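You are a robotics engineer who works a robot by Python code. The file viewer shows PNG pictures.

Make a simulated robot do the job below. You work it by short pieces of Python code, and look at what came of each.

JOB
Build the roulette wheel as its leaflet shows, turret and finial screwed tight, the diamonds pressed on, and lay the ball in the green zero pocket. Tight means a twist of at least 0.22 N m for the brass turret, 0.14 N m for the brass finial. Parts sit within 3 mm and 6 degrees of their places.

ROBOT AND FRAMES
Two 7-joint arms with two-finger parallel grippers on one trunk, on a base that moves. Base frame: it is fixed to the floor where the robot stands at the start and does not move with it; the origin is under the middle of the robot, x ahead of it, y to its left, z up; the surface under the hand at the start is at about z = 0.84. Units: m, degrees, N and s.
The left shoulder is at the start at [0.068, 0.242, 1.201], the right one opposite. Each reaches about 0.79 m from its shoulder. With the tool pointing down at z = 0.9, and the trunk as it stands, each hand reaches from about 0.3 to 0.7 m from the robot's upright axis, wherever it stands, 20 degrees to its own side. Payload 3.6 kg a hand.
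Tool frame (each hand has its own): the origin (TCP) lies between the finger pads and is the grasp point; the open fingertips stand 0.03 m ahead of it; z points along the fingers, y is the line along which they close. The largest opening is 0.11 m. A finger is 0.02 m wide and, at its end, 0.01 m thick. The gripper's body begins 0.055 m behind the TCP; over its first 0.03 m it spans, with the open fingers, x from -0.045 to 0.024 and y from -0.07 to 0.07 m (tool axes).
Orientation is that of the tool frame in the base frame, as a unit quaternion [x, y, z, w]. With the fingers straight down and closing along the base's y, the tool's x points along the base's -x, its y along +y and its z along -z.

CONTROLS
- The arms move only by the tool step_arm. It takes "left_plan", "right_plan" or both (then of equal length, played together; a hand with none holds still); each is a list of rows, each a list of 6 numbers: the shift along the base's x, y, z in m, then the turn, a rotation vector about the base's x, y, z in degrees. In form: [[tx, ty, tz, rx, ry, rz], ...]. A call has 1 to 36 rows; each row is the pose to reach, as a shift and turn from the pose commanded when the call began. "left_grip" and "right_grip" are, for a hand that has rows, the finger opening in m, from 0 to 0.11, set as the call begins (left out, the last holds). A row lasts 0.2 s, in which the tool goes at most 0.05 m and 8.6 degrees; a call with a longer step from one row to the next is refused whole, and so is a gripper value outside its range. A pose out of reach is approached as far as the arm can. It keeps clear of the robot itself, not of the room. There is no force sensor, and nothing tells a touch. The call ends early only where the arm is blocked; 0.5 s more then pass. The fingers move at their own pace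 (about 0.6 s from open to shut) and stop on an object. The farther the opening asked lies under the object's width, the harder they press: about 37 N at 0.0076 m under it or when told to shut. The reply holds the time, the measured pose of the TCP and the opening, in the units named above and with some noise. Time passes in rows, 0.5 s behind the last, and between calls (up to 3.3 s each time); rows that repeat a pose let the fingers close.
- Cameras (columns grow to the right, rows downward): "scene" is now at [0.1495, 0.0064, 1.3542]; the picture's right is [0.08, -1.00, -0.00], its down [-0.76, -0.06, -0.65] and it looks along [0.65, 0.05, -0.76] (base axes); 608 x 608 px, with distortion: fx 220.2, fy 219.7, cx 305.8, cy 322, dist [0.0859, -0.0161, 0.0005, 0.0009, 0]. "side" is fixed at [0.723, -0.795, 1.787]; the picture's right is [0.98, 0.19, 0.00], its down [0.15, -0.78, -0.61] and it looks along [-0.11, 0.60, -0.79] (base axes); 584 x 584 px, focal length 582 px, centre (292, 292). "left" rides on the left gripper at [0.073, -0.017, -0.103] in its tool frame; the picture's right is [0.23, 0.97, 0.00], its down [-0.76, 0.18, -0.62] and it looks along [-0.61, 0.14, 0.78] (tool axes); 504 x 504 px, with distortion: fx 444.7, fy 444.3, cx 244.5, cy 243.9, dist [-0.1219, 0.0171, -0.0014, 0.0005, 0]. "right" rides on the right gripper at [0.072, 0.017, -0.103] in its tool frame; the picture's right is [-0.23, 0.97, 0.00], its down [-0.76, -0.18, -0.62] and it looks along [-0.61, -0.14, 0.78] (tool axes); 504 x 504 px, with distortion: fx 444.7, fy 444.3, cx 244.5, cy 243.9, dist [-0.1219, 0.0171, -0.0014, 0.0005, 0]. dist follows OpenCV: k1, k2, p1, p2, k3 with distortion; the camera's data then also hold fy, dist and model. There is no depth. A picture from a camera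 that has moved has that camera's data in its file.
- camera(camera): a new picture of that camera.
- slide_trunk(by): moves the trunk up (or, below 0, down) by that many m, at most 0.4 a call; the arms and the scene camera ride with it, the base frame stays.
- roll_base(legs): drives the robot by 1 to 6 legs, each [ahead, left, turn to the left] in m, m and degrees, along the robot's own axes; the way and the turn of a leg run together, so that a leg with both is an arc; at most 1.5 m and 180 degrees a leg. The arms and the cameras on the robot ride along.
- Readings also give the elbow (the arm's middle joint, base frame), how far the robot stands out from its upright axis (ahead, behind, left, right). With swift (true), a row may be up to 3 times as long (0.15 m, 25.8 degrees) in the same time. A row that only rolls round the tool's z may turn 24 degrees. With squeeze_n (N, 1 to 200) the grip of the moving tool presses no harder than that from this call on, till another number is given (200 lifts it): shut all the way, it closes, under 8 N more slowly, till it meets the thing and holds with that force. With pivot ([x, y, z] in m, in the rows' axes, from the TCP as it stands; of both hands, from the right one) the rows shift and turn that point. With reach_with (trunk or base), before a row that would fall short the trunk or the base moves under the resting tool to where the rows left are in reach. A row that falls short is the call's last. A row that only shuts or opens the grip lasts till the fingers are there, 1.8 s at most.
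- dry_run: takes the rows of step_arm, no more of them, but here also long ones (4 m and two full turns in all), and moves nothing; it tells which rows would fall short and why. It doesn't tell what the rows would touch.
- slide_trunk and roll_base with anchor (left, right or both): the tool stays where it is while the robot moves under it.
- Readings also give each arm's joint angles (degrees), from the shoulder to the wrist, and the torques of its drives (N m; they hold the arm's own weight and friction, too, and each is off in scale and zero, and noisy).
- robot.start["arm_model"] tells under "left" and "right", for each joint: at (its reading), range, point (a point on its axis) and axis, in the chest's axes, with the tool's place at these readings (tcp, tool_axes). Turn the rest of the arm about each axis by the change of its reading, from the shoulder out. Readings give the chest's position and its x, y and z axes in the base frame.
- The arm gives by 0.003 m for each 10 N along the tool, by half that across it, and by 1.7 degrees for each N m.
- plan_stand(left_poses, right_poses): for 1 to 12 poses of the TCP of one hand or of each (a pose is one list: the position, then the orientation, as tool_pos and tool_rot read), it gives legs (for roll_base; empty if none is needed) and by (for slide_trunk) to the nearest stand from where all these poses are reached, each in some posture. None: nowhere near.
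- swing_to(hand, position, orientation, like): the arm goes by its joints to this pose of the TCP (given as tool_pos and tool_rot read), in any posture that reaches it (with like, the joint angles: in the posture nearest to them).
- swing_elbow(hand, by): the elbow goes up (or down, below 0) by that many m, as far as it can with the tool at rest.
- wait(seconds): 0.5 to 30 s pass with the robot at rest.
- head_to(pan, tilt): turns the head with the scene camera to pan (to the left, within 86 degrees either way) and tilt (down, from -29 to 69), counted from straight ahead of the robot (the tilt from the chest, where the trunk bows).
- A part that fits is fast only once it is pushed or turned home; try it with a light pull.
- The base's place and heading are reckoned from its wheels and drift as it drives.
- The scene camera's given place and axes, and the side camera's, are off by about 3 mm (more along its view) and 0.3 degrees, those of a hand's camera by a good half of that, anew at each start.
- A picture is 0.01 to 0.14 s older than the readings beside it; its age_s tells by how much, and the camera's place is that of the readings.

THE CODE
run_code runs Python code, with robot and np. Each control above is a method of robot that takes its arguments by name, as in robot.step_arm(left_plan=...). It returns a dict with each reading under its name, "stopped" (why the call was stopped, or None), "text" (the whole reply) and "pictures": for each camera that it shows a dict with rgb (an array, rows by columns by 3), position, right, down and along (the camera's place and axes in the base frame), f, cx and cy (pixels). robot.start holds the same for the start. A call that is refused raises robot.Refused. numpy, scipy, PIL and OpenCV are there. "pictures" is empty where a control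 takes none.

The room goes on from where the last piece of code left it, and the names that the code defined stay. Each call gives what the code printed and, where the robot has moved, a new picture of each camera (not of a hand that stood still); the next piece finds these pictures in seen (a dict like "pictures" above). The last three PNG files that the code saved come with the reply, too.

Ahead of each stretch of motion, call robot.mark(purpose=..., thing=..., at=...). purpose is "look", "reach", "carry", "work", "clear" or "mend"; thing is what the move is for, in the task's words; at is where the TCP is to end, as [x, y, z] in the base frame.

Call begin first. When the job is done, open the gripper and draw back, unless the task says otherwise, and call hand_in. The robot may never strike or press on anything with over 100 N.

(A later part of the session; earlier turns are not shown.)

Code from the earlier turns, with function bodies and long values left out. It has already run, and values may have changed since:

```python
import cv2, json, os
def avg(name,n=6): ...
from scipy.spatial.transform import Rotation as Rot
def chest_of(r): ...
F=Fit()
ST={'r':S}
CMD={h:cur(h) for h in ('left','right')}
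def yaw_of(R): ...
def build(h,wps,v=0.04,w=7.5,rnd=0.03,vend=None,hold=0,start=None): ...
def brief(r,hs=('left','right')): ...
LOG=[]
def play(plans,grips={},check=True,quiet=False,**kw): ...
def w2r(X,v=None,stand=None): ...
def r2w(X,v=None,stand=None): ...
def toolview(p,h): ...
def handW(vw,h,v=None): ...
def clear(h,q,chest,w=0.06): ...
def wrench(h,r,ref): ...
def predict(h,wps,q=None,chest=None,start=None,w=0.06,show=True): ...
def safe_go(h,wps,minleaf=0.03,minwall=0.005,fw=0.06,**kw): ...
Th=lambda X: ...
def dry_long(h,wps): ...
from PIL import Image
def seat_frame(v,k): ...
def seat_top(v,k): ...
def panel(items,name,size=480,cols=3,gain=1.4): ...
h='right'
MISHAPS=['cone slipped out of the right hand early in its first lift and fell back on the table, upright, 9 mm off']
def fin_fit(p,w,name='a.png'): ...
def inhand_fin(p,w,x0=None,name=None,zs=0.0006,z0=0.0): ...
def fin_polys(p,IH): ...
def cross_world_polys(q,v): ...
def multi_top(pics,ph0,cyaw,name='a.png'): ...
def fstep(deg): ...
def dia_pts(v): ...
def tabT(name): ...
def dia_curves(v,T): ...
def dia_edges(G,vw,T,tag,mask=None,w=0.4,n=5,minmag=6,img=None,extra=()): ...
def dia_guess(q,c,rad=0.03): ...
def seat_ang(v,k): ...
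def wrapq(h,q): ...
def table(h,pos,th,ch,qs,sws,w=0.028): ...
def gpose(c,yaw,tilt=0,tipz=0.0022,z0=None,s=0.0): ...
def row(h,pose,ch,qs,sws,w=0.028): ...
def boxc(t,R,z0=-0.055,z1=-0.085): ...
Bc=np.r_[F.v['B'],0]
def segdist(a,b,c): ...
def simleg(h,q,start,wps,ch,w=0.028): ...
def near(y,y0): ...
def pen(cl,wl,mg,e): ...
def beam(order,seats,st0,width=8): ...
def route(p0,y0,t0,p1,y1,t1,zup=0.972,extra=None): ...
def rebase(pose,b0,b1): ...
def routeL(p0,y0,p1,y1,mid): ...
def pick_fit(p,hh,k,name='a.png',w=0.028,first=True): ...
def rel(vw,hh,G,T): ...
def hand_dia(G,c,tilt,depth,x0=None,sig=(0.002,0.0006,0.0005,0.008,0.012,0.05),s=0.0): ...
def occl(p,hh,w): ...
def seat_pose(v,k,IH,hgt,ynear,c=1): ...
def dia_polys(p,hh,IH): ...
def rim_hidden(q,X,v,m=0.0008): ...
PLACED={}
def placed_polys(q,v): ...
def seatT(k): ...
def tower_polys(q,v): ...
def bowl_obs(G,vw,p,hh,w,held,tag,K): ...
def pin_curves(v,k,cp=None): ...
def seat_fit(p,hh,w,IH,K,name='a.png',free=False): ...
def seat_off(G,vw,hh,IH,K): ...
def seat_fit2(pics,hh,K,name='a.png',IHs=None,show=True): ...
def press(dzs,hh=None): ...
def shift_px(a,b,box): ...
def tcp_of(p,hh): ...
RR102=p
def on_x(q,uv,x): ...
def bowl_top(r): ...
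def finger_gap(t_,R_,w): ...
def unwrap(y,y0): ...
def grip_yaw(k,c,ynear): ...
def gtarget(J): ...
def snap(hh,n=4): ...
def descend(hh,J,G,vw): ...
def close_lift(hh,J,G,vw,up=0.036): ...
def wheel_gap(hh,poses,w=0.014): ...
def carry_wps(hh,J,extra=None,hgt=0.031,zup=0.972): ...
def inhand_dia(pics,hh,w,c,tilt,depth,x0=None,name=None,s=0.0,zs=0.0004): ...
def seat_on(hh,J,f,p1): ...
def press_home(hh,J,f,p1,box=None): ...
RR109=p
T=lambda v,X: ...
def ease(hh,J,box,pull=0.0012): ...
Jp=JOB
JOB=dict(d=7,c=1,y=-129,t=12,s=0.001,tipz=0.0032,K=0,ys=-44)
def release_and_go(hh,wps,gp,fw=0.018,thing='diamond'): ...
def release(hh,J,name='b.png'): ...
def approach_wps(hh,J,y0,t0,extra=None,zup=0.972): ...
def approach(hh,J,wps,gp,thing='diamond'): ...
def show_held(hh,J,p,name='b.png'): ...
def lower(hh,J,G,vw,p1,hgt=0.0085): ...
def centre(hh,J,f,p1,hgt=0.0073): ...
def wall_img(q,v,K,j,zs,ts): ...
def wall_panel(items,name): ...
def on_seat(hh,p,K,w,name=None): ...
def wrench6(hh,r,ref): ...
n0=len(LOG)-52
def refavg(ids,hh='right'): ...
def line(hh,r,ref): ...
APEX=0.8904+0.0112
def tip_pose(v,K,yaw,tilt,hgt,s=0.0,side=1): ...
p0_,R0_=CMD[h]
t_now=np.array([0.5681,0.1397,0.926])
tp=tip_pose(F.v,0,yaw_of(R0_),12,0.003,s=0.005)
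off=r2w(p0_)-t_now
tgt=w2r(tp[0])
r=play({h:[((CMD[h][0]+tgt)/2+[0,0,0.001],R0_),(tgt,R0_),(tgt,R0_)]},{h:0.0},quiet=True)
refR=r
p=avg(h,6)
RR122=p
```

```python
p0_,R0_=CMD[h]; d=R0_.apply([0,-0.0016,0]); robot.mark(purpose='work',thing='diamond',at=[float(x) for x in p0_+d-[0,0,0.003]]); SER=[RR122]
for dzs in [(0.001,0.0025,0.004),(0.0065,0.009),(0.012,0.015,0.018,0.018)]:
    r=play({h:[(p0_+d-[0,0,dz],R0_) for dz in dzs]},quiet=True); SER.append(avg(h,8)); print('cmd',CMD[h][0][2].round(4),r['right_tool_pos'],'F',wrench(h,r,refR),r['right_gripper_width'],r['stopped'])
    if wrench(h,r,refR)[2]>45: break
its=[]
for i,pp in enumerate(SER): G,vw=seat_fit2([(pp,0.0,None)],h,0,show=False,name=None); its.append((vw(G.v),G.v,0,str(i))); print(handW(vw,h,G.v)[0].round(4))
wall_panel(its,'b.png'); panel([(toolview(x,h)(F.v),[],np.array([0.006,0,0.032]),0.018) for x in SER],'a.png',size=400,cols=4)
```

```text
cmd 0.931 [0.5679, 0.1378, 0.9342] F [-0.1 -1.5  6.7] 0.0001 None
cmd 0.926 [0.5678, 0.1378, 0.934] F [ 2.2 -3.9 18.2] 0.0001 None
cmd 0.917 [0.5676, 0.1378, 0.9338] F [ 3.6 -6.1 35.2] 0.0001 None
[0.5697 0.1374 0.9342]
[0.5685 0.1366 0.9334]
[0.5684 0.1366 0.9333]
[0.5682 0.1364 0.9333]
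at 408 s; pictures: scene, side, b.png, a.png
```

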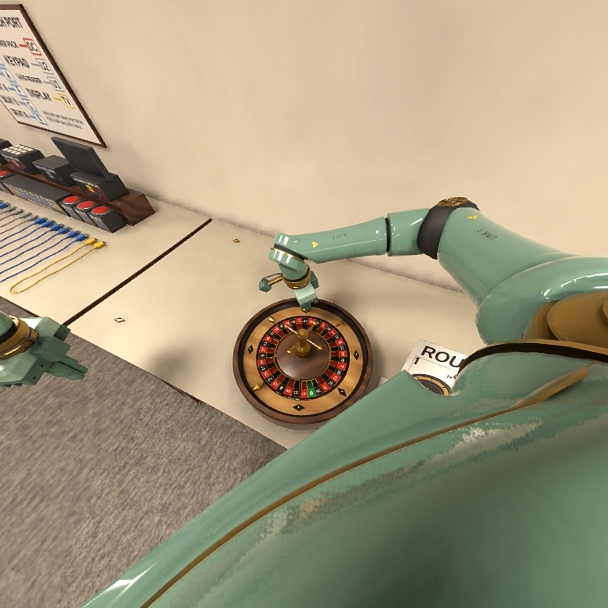

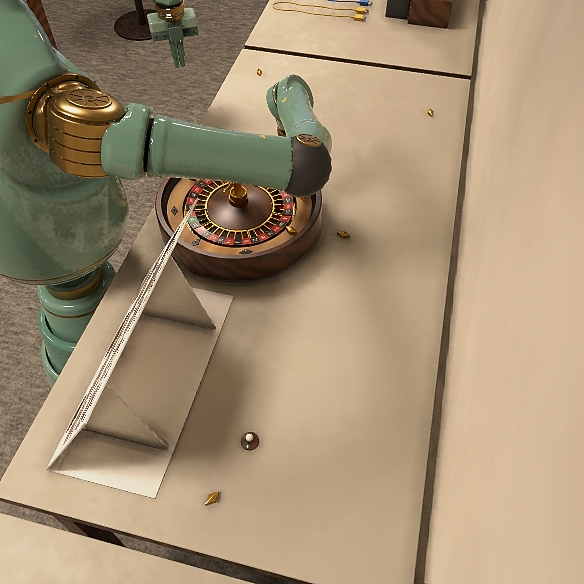

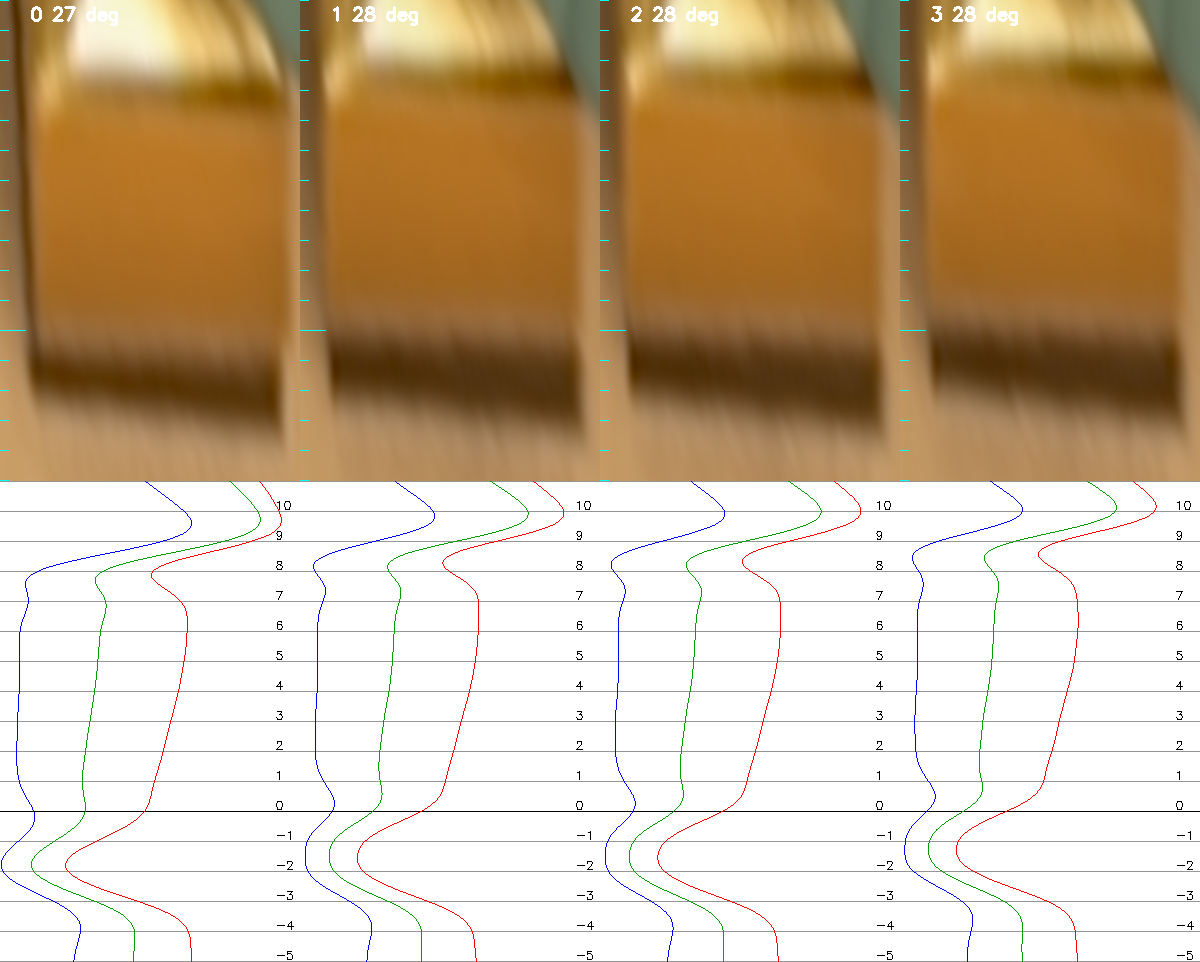

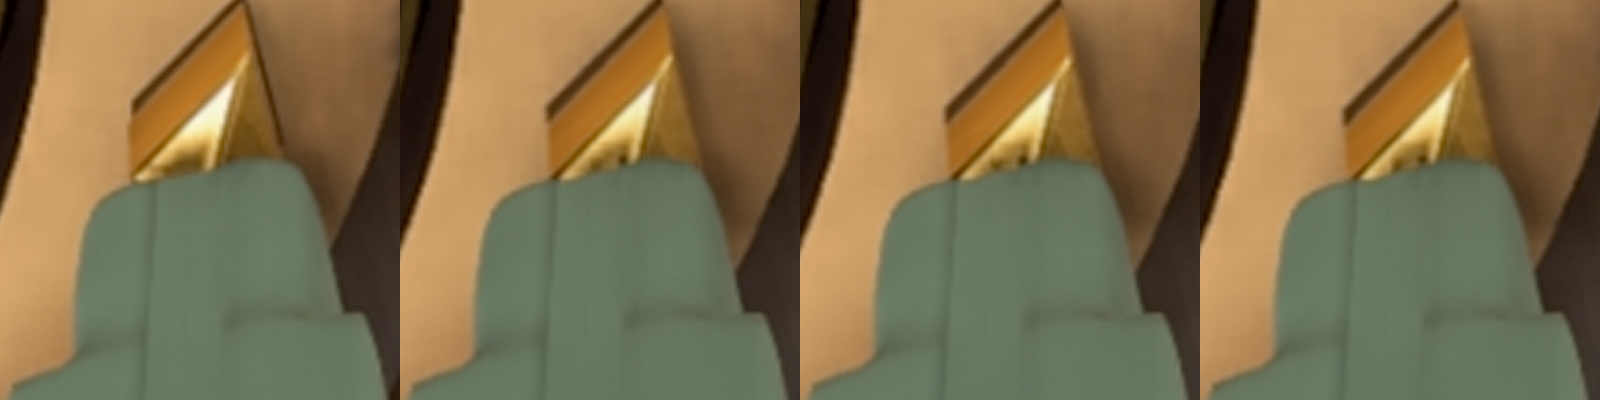

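```python
p0_,R0_=CMD[h]; robot.mark(purpose='clear',thing='diamond',at=[float(x) for x in p0_+[0,0,0.045]])
r=play({h:[(p0_+[0,0,dz],R0_) for dz in (0.008,0.018,0.032,0.045)]},quiet=True); p=avg(h,10); RR123=p
def wall_panel2(items,name):
    """both walls that face the camera; cyan: where the plate's foot should be"""
    zs=np.linspace(0.010,-0.006,321); ts=np.linspace(-0.05,1.05,220); cols=[]
    for q,v,K,lab in items:
        c=seat_top(v,K); d=q['position']-c.mean(0); nr=[np.array([(c[(j+1)%4]-c[j])[1],-(c[(j+1)%4]-c[j])[0],0]) for j in range(4)]; col=[]
        for j in np.argsort([-(n@d) for n in nr])[:2]:
            im=np.ascontiguousarray((255*np.clip(wall_img(q,v,K,j,zs,ts)/255,0,1)**0.7).astype(np.uint8))
            cv2.putText(im,lab+' %.0f'%np.degrees(np.arctan2(d@nr[j]/np.linalg.norm(nr[j]),d[2])),(5,20),0,0.5,(255,255,255),1); col.append(im)
        cols.append(np.vstack(col))
    Image.fromarray(np.hstack(cols)).save(name)
items=[]
for pp,w_,K_ in [(RR102,0.0185,7),(RR109,0.0172,1),(Jp['after'],0.0175,3),(JOB['after'],0.0175,0),(RR123,0.0,0),(RR123,0.0,7)]:
    G,vw=seat_fit2([(pp,w_,None)],h,K_,show=False,name=None); items.append((vw(G.v),[],seat_frame(G.v,K_)[0]+[0,0,0.003],0.019))
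panel(items,'a.png',size=520,cols=3,gain=1.5)
```

```text
at 409 s; pictures: scene, right, side, a.png
```

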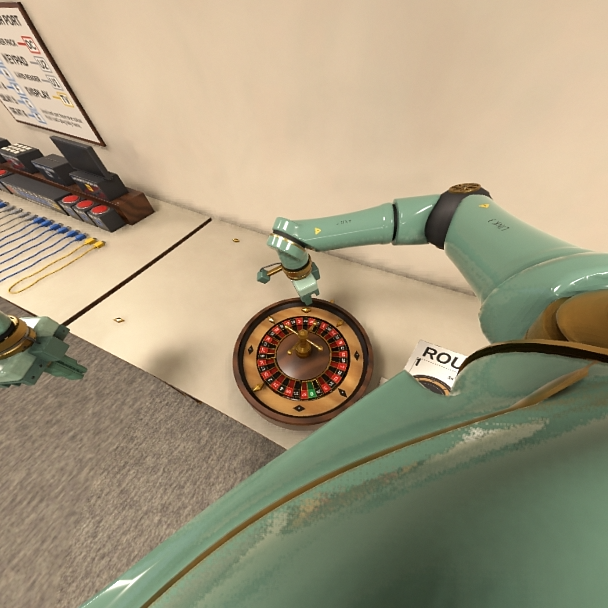

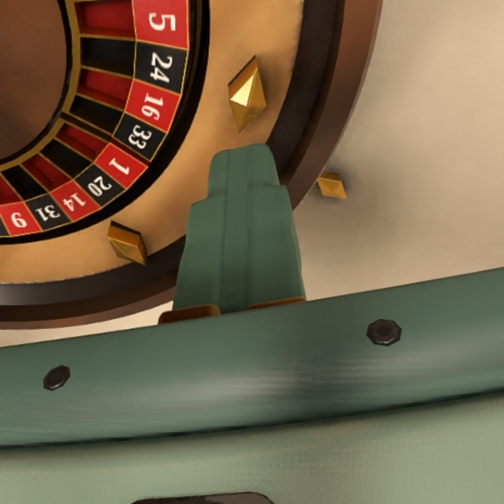

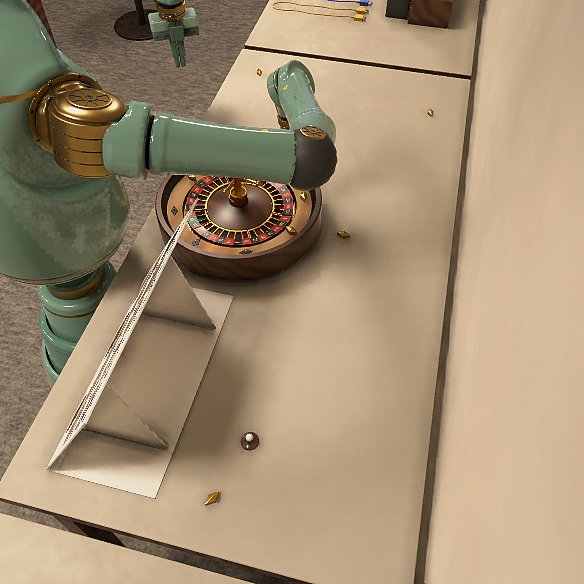

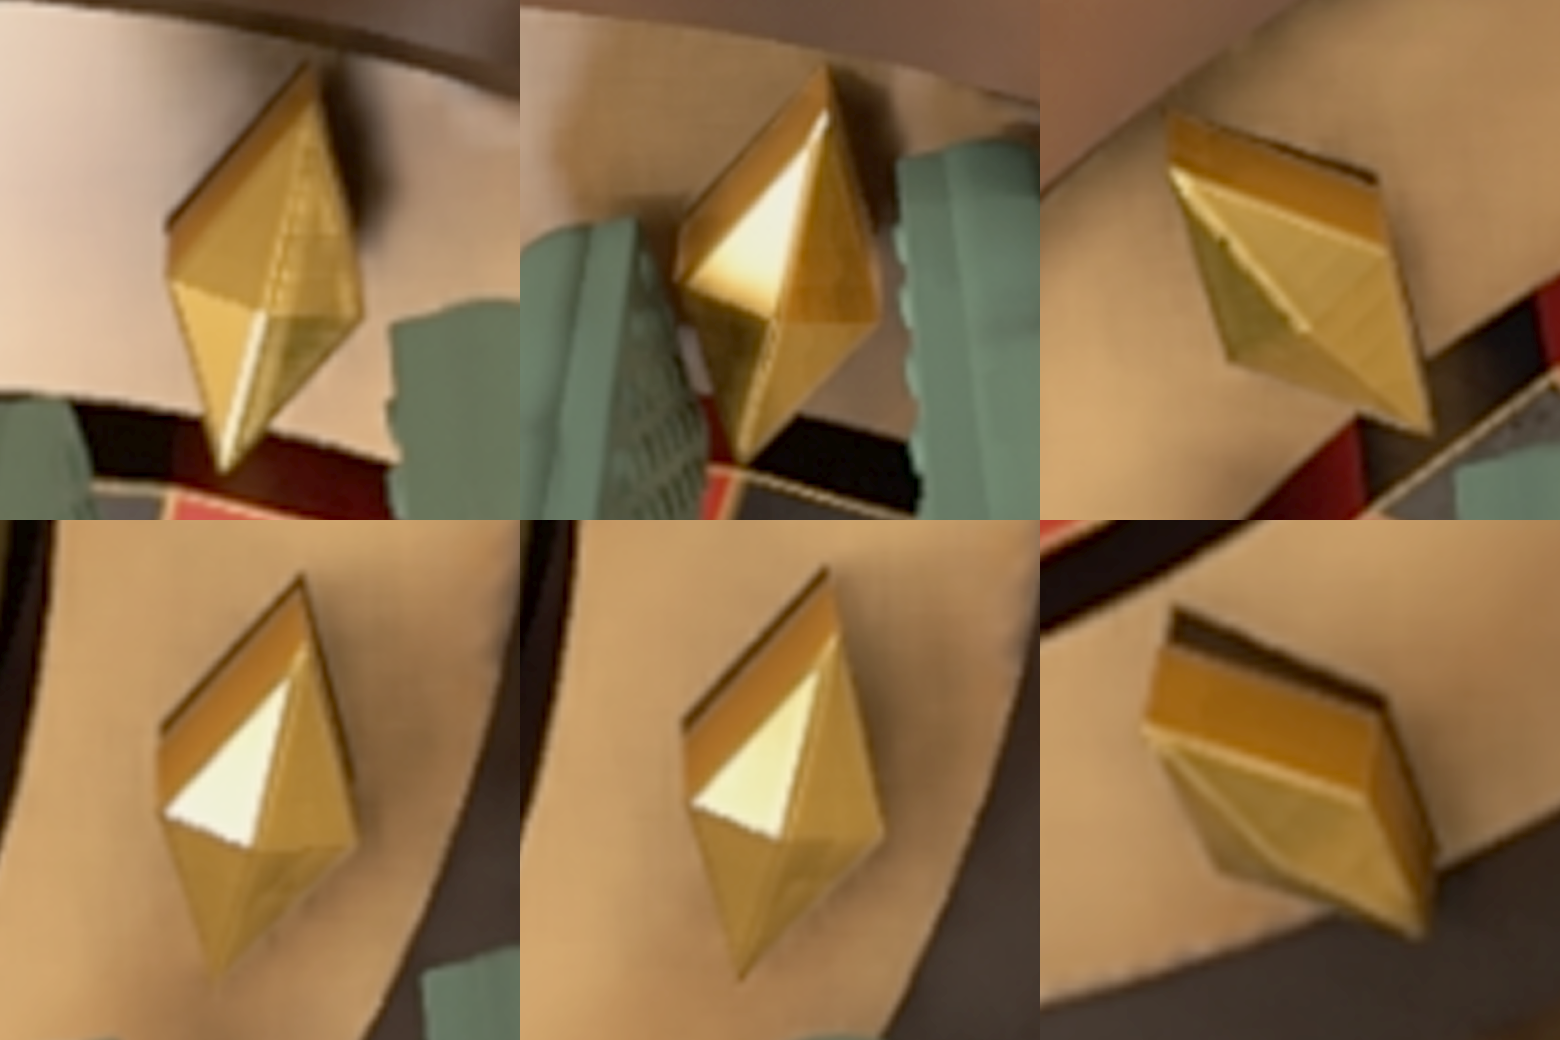

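```python
def track_gap(t_,R_,w):
    """height of the fingertips' corners over the track as it was felt"""
    P=np.array([[x,s*(w/2+0.01),0.030] for x in (-0.01,0.01) for s in (-1,1)]); X=t_+R_.apply(P); rr=np.hypot(*(X[:,:2]-F.v['B']).T)
    return float(round((X[:,2]-np.maximum(0.8968+1.3*(rr-0.1618),0.8864+(rr-0.125)*0.127+0.001)).min()*1e3,1))
for t,s,tz in [(12,0.0016,0.0035),(20,0,0.0043),(20,-0.001,0.0043),(20,0.001,0.0043)]:
    g=gpose(seat_frame(F.v,2)[0],-187,t,tipz=tz,z0=0.8908,s=s); print(t,s,track_gap(*g,0.0129),track_gap(*g,0.0165),wheel_gap(h,[(w2r(g[0]),g[1])]))
J0=JOB; JOB=dict(d=8,c=-1,y=-150,t=20,s=0.0,tipz=0.0043,K=2,ys=-187)
wps,gp=approach_wps(h,JOB,-44,12); print([w_[0].round(3) for w_ in wps]); print(wheel_gap(h,build(h,wps,v=0.01),0.026)); print(dry_long(h,wps)); predict(h,wps+[(gp,None)],w=0.026)
```

```text
12 0.0016 -0.5 -2.6 gap to turret 0.014, to rim 0.003
20 0 0.7 0.4 gap to turret 0.011, to rim 0.003
20 -0.001 0.7 0.5 gap to turret 0.011, to rim 0.004
20 0.001 0.6 0.1 gap to turret 0.012, to rim 0.003
[array([0.573, 0.124, 0.972]), array([ 0.645, -0.09 ,  0.985]), array([ 0.64 , -0.36 ,  0.985]), array([ 0.567, -0.502,  0.935]), array([ 0.561, -0.514,  0.896])]
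gap to turret 0.038, to rim 0.018
5 rows: every row is in reach
   [0.573 0.124 0.972] q [  81.   47.  -92.  102. -143.  111.  -60.] err 0.000 marg 21 j5 sw -89 leaf 0.086 upper wall 0.207 low 0.18
   [ 0.645 -0.09   0.985] q [  75.   84.  -89.  117. -137.  108.  -44.] err 0.000 marg 21 j5 sw -83 leaf 0.088 upper wall 0.181 low 0.19
   [ 0.64  -0.36   0.985] q [  73.  121. -101.  111. -121.   90.  -38.] err 0.000 marg 24 j4 sw -67 leaf 0.105 upper wall 0.122 low 0.19
   [ 0.567 -0.502  0.935] q [  81.  134. -122.   97. -113.   80.  -37.] err 0.000 marg 13 j2 sw -58 leaf 0.098 fore wall 0.125 low 0.14
   [ 0.561 -0.514  0.896] q [  88.  132. -130.   91. -113.   75.  -37.] err 0.000 marg 14 j2 sw -56 leaf 0.073 fore wall 0.150 low 0.10
   [ 0.553 -0.518  0.872] q [  92.  132. -135.   88. -114.   72.  -36.] err 0.000 marg 12 j3 sw -55 leaf 0.058 fore wall 0.156 low 0.08
at 409 s; pictures: scene, side
```

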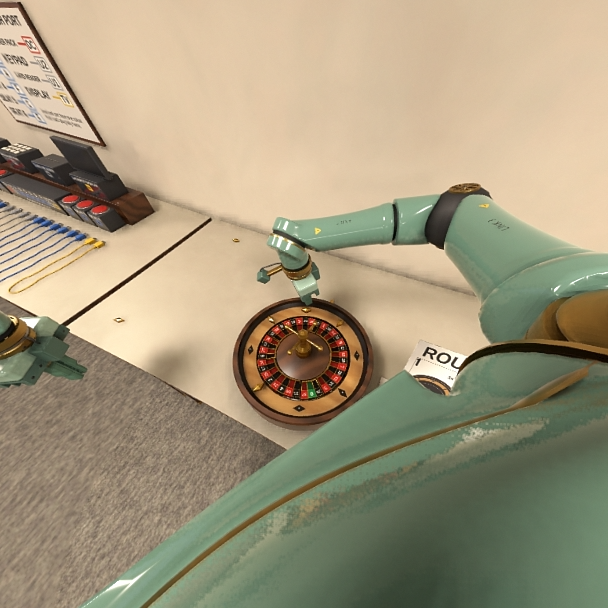

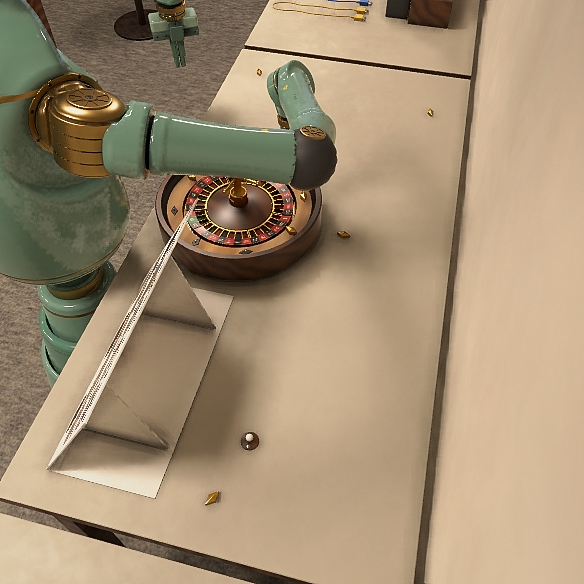

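```python
JOB.update(s=0.0007,tipz=0.0046); wps,gp=approach_wps(h,JOB,-44,12)
G,vw=approach(h,JOB,wps,gp)
```

```text
model: leaf 0.074 wall 0.124 low 0.101 margin 14 j2 [  87.  132. -130.   91. -113.   75.  -37.]
right pos [ 0.5591 -0.5142  0.8954] yaw -149.8 z-axis [-0.297 -0.17  -0.94 ] w 0.0262 err mm [-0.9  0.1 -0.7] 
   q [88.5, 132.8, -129.7, 91.3, -114.4, 76.6, -37.7] tau [-7.16, 2.8, 5.68, -0.69, -0.25, 0.03, 0.0] elbow [0.4049, -0.4912, 1.2736]
t 414.0 base [0.0958, -0.0886, 54.6] chest [0.1111, -0.0641, 1.2734] stopped: None
leaf now 0.071 fore
 d n46 0.29/+0.24;
diamond 8 [ 0.5397 -0.5253 56.048 ] +- [0.0002 0.0001 0.6486] moved [-1.1 -1.3 -0.6]
diamond foot in tool mm [ 1.69  1.37 59.35] tip corners over table [24.81 31.48] yaw -149.8
(np.float64(0.8954), 0.8954, np.float64(0.8961))
at 414 s; pictures: scene, right, side, a.png
```

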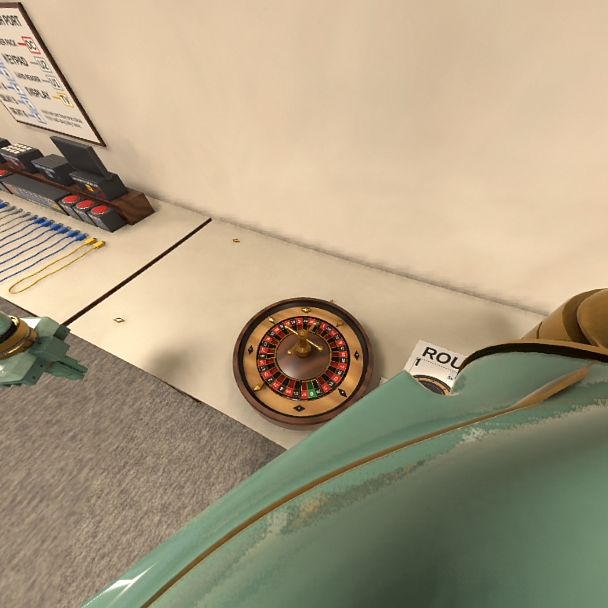

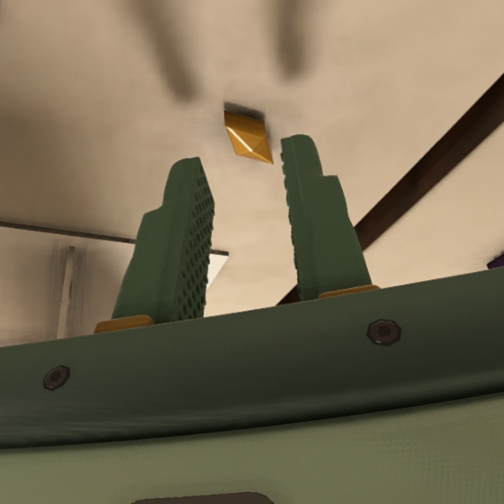

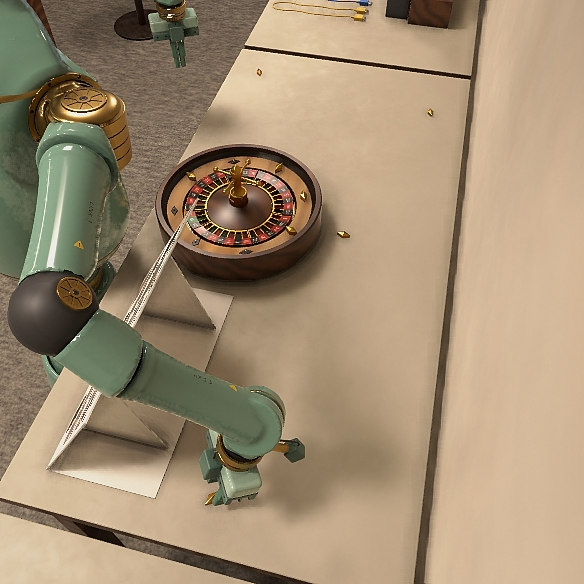

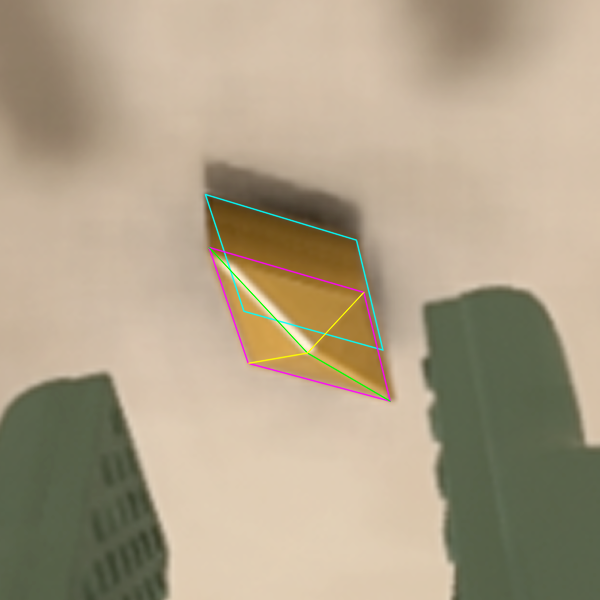

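```python
G,vw,_p=descend(h,JOB,G,vw); print('leaf now %.3f %s'%clear(h,np.array(ST['r']['right_joint angles']),chest_of(ST['r']),0.026)[:2],wrench(h,ST['r'],LOG[-2]))
r=close_lift(h,JOB,G,vw); brief(r,[h])
wps=carry_wps(h,JOB); print([w_[0].round(3) for w_ in wps]); print(wheel_gap(h,build(h,wps,v=0.01))); print(dry_long(h,wps)); predict(h,wps,w=0.014)
sp_=seat_pose(F.v,JOB['K'],JOB['IH'],0.0005,JOB['ys']); print(wheel_gap(h,[(w2r(sp_[0]),sp_[1])]),track_gap(*sp_,0.0129),track_gap(*sp_,0.0165))
```

```text
d n44 0.22/+0.20;
diamond 8 [ 0.54   -0.5244 55.7719] +- [0.0001 0.0001 0.6229] moved [ 0.3  0.8 -0.3]
diamond foot in tool mm [ 0.65 -0.54 35.26] tip corners over table [1.8  8.52] yaw -150.5
z (np.float64(0.8729), 0.8729, np.float64(0.8721))
leaf now 0.057 fore [-0.2 -0.3  2. ]
fix mm [-1.9 -0.7 -0.3]
width 0.0126 z (np.float64(0.8719), 0.8722, np.float64(0.8718)) depth 4.39
width 0.0126
in hand mm [-1.26 -0.1  -0.21] deg [-0.03 -0.11 -0.17] sd [0.26 0.12 0.37] [0.34 0.56 0.83]
 ih0 n31 0.38/-0.33; ih1 n27 0.34/-0.34;
right pos [ 0.5513 -0.5197  0.9073] yaw -150.7 z-axis [-0.294 -0.162 -0.942] w 0.0126 err mm [ 0.7  1.  -0.5] 
   q [85.6, 135.2, -127.3, 93.5, -113.3, 76.5, -37.9] tau [-7.19, 2.86, 5.33, -1.2, -0.07, 0.15, -0.06] elbow [0.3953, -0.4897, 1.2847]
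t 417.2 base [0.0958, -0.0886, 54.6] chest [0.1117, -0.0641, 1.2705] stopped: None
[array([ 0.556, -0.511,  0.935]), array([ 0.64 , -0.36 ,  0.985]), array([ 0.645, -0.09 ,  0.985]), array([0.573, 0.127, 0.975]), array([0.49 , 0.204, 0.975]), array([0.411, 0.221, 0.972]), array([0.402, 0.223, 0.953])]
gap to turret 0.024, to rim 0.013
7 rows: every row is in reach
   [ 0.556 -0.511  0.935] q [  81.  136. -122.   97. -113.   80.  -38.] err 0.000 marg 11 j2 sw -57 leaf 0.082 fore wall 0.156 low 0.13
   [ 0.64  -0.36   0.985] q [  78.  121. -103.  102. -112.   97.  -18.] err 0.000 marg 13 j2 sw -70 leaf 0.100 fore wall 0.075 low 0.15
   [ 0.645 -0.09   0.985] q [  87.   87. -102.  104. -107.   98.   28.] err 0.000 marg 29 j2 sw -81 leaf 0.102 upper wall 0.075 low 0.19
   [0.573 0.127 0.975] q [  85.   53.  -97.   91. -102.   90.   62.] err 0.000 marg 40 j4 sw -84 leaf 0.093 upper wall 0.088 low 0.18
   [0.49  0.204 0.975] q [  83.   39.  -94.   89. -105.   86.   81.] err 0.000 marg 51 j3 sw -88 leaf 0.083 upper wall 0.182 low 0.18
   [0.411 0.221 0.972] q [  81.   32.  -93.   96. -110.   82.  100.] err 0.000 marg 48 j4 sw -90 leaf 0.075 upper wall 0.225 low 0.18
   [0.402 0.223 0.953] q [  79.   30.  -94.   95. -111.   80.  101.] err 0.000 marg 49 j4 sw -90 leaf 0.069 upper wall 0.246 low 0.16
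gap to turret 0.011, to rim 0.004 0.3 0.1
at 417 s; pictures: scene, right, side, a.png
```

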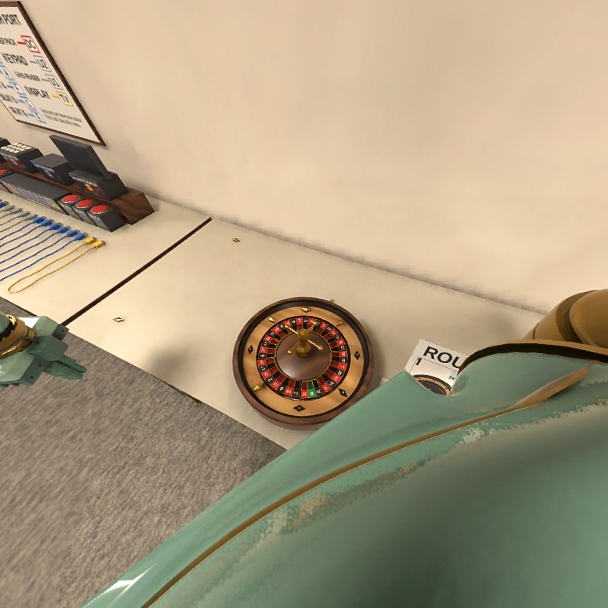

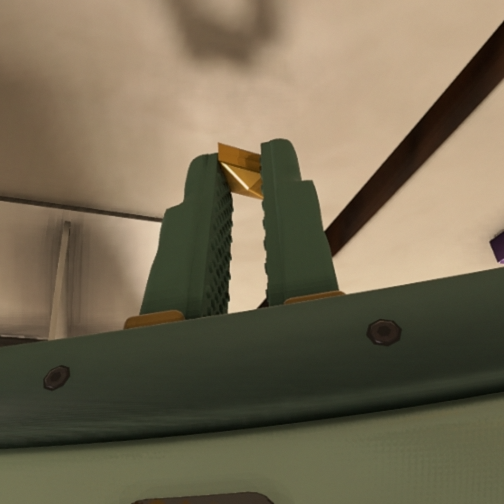

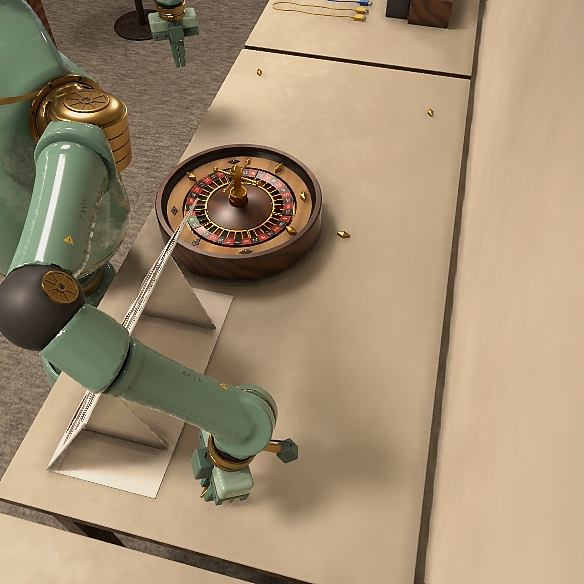

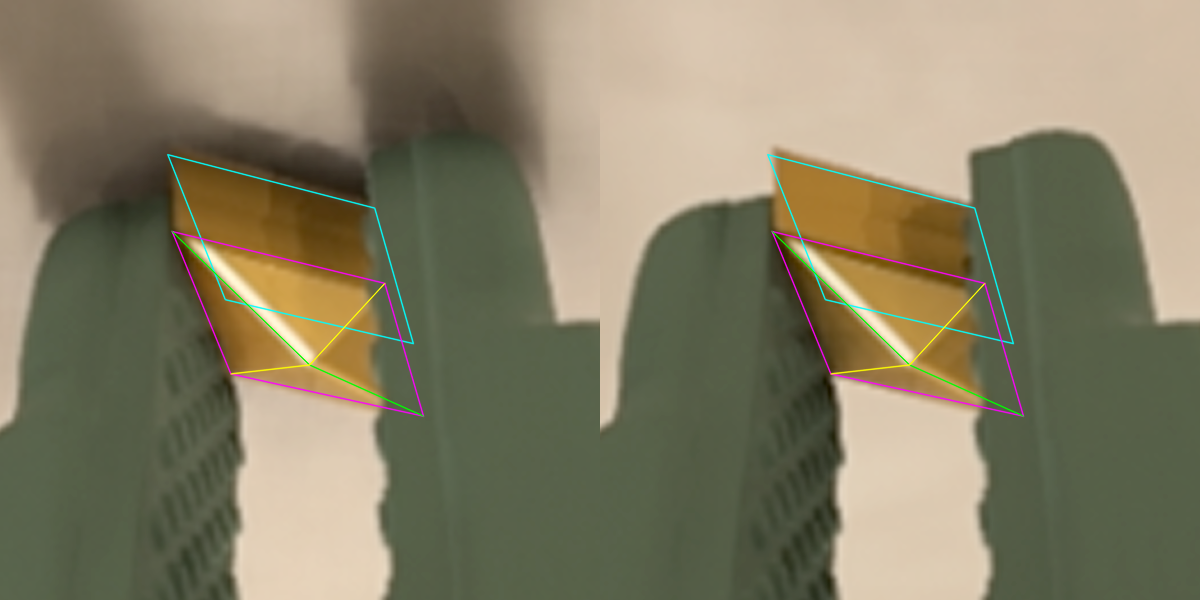

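```python
r=safe_go(h,wps,fw=0.014,v=0.04,hold=2)
p=snap(h,6); JOB['p1']=p; print(r['right_gripper_width']); K=JOB['K']; IH=JOB['IH']; W=JOB['w']
G,vw=seat_fit2([(p,W,IH)],h,K); f=seat_off(G,vw,h,IH,K)
show_held(h,JOB,p)
```

```text
model: leaf 0.069 wall 0.075 low 0.122 margin 12 j2 [  79.   30.  -94.   95. -111.   80.  101.]
right pos [0.4042 0.2238 0.953 ] yaw 172.3 z-axis [-0.341  0.043 -0.939] w 0.0126 err mm [ 2.1  0.6 -0.4] 
   q [79.5, 30.6, -94.1, 94.5, -109.9, 80.2, 100.4] tau [14.28, 1.81, 7.49, 1.54, 0.19, -0.13, -0.04] elbow [0.5852, -0.0414, 1.1951]
t 422.8 base [0.0958, -0.0886, 54.6] chest [0.1119, -0.0636, 1.2703] stopped: None
0.0126
 0in n28 0.34/+0.34; 0out n21 0.41/-0.41; 0rim n9 0.21/-0.00; 0K n32 0.38/+0.38; w0_8 n21 0.52/-0.01; w0_4 n13 0.24/+0.09;
n [ 0.09  0.12  0.15  0.82 -0.55  0.75] sd [1.45 1.45 1.32 0.29 0.35 0.73] rimi [0.1655] phx [-131.5935] rt [-0.0008  0.0001  0.0003  0.0043  0.0019]
foot from seat mm [ 2.29  0.69 29.84] (toward camera 2.17, across -0.99) yaw -0.15 lean [0.21 0.17]
at 423 s; pictures: scene, right, side, a.png, b.png
```

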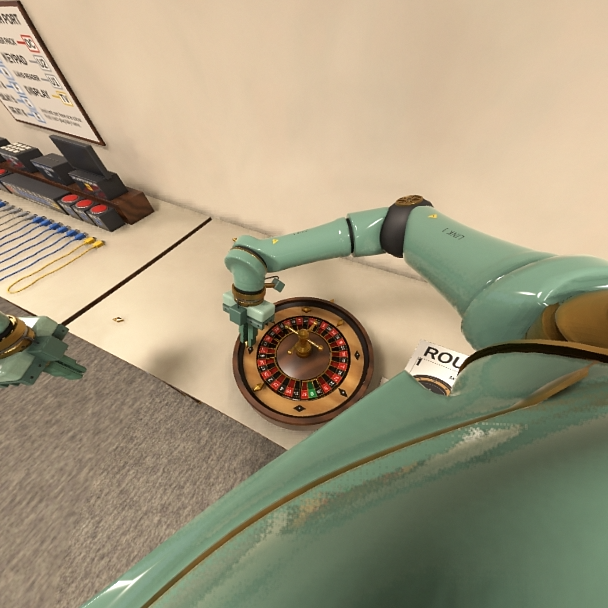

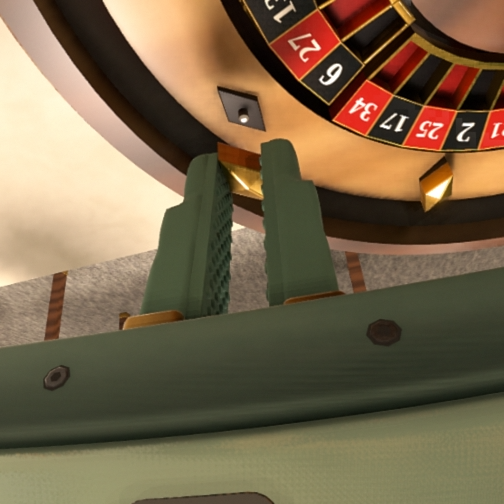

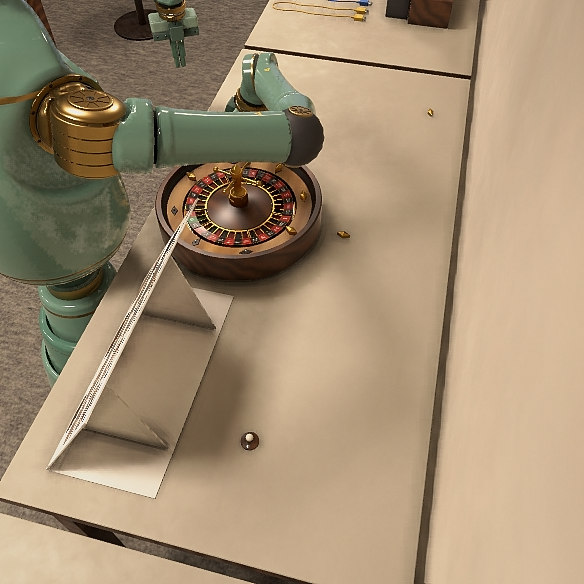

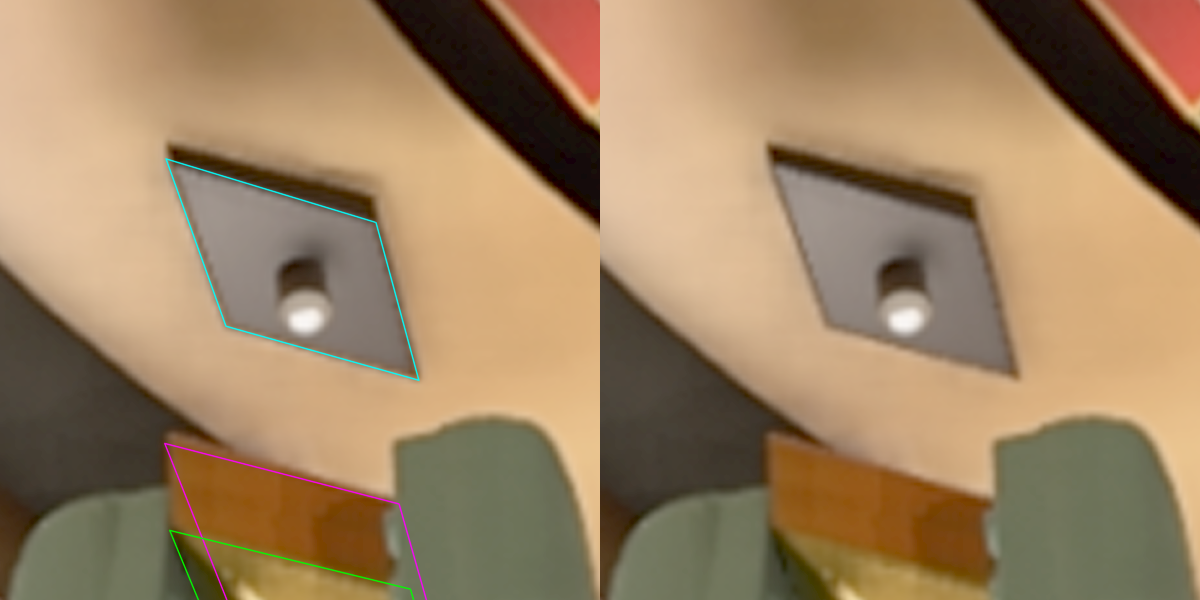

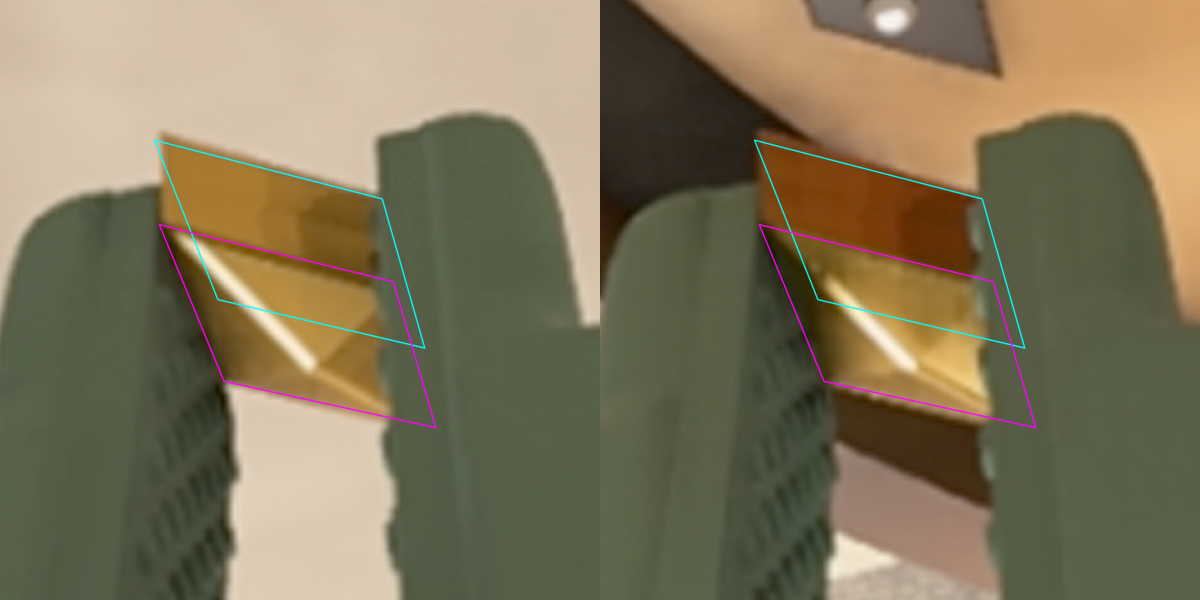

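```python
G,vw,f,_p=lower(h,JOB,G,vw,JOB['p1'])
if np.hypot(*f[:2])>0.0008: f=centre(h,JOB,f,JOB['p1'])
```

```text
move mm [ -2.4  -0.8 -21.3] gap (1.5, 3.9)
 0in n29 0.36/+0.36; 0out n23 0.46/-0.46; 0rim n8 0.26/+0.26; 0K n30 0.34/+0.34; w0_8 n23 0.62/+0.04; w0_4 n13 0.30/+0.30; 1in n26 0.75/+0.75; 1out n19 0.23/-0.14; 1rim n3 0.82/+0.82; 1K n9 0.07/+0.07; w1_8 n17 0.67/-0.63; w1_4 n19 0.07/-0.03;
n [ 0.24  0.15 -0.26  1.03 -1.31 -0.41] sd [1.43 1.46 1.35 0.3  0.3  0.64] rimi [0.1655] phx [-131.4095] rt [-0.0008  0.      0.0004  0.0045  0.0025]
foot from seat mm [-1.22 -0.19  8.87] (toward camera -1.18, across 0.35) yaw -0.24 lean [-0.18  0.11]
z (np.float64(0.9317), 0.9326, np.float64(0.9321)) width 0.0126
foot from seat mm [0.06 0.15 6.95] (toward camera 0.04, across -0.15) yaw -0.20 lean [-0.22  0.08]
at 425 s; pictures: scene, right, side, a.png
```

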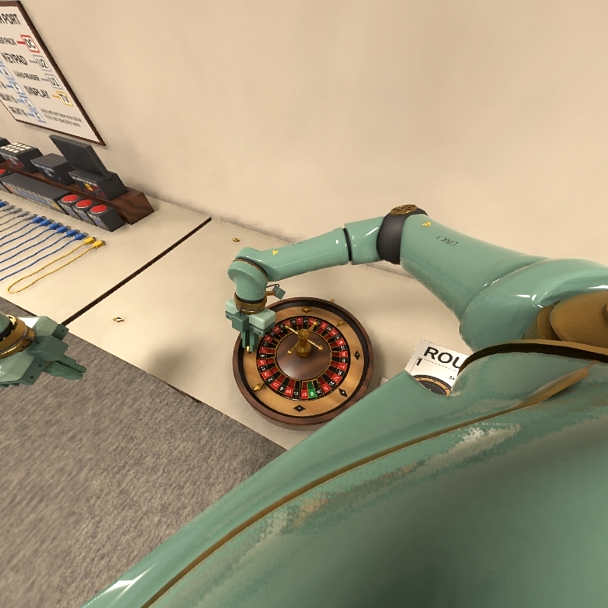

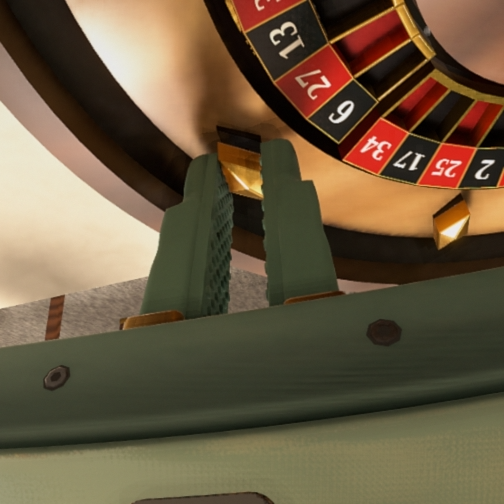

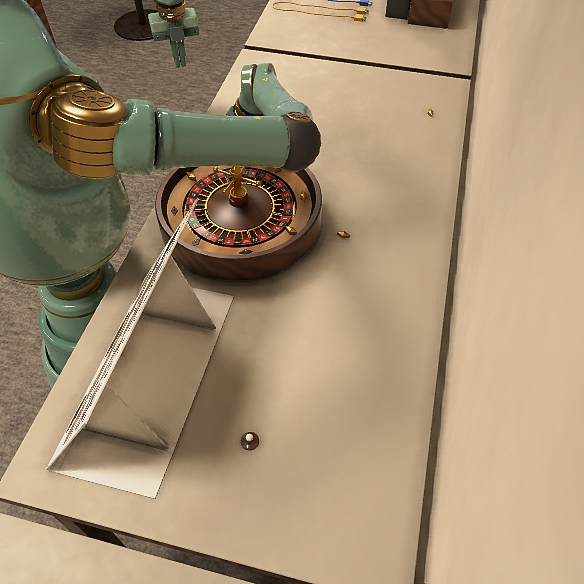

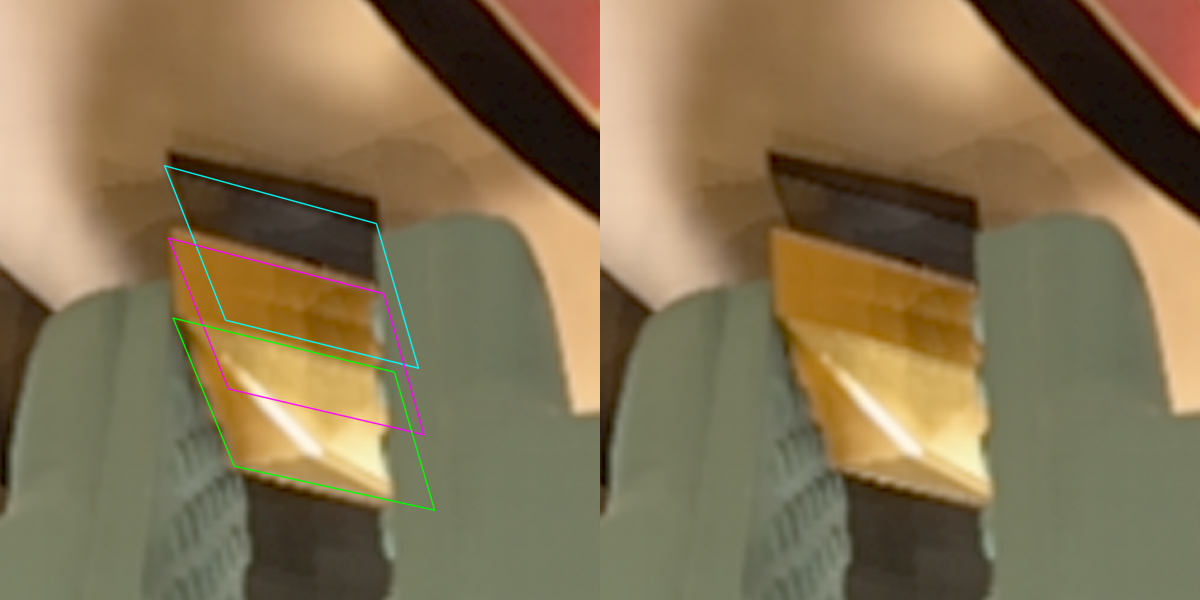

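```python
import inspect
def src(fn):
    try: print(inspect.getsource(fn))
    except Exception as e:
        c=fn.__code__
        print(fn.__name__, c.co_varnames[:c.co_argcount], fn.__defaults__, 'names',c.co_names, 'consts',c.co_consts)
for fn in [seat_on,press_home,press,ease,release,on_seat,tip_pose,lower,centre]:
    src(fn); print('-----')
print(JOB.keys(), f, PLACED, h)
```

```text
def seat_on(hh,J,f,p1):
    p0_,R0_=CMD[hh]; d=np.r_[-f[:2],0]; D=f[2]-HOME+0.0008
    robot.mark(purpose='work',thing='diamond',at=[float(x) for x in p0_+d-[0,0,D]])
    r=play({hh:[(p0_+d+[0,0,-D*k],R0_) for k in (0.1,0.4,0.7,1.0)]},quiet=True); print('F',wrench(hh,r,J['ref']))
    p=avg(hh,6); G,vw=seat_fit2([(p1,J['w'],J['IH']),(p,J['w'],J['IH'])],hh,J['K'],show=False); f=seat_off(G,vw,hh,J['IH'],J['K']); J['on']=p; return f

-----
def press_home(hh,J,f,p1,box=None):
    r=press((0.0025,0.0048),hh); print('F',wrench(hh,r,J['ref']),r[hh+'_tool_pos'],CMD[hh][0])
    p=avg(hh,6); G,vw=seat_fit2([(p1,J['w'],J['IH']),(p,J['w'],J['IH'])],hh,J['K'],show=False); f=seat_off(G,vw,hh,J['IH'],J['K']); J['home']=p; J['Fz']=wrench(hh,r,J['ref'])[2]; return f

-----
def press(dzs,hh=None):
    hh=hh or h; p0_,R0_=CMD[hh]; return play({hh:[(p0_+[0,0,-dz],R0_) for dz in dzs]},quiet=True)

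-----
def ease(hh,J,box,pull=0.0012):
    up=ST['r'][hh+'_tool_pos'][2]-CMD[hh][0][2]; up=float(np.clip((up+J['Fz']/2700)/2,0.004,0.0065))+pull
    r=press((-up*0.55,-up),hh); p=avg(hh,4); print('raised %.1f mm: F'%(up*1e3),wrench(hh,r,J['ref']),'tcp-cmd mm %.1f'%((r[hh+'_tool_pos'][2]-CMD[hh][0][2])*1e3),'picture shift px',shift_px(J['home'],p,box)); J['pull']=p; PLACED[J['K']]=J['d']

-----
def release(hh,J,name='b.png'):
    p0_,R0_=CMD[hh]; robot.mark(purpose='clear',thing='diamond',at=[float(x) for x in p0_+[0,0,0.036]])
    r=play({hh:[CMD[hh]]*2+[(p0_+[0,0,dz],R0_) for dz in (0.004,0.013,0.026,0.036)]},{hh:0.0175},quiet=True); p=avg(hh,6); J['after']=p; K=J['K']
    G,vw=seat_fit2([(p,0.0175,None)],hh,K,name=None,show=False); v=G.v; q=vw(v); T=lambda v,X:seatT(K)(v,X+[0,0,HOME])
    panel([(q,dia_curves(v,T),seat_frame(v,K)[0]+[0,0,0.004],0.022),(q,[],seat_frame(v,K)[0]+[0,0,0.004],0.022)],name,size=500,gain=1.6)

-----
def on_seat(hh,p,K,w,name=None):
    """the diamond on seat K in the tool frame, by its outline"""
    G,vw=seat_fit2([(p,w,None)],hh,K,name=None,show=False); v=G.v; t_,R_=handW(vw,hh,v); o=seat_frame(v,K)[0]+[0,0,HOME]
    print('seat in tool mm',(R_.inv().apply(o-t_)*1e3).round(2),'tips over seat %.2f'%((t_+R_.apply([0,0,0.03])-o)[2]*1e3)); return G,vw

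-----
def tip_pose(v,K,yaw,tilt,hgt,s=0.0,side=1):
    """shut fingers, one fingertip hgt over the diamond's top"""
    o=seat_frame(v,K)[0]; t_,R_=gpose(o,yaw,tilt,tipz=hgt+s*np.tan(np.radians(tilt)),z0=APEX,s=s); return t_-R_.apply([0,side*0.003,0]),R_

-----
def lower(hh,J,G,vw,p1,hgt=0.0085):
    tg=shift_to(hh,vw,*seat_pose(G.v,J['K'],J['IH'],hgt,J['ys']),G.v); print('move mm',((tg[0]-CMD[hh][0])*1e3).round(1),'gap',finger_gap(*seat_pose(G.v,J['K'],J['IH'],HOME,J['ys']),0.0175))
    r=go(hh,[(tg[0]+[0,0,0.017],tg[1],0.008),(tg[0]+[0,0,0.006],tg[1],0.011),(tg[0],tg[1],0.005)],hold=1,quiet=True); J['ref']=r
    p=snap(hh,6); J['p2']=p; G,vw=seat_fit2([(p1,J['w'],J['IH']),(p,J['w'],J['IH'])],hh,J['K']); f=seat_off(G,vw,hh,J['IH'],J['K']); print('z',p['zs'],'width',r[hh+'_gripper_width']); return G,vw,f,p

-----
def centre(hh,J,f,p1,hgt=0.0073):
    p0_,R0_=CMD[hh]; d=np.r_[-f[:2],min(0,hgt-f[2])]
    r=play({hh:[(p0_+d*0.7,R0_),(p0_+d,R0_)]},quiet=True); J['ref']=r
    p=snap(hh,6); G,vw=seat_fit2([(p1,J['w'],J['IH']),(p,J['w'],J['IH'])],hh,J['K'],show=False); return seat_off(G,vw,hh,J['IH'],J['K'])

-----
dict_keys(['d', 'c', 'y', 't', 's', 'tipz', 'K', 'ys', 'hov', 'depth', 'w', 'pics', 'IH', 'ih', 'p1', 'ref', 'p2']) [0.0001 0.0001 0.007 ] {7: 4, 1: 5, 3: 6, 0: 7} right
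at 425 s; pictures: none, as the robot has not moved
```

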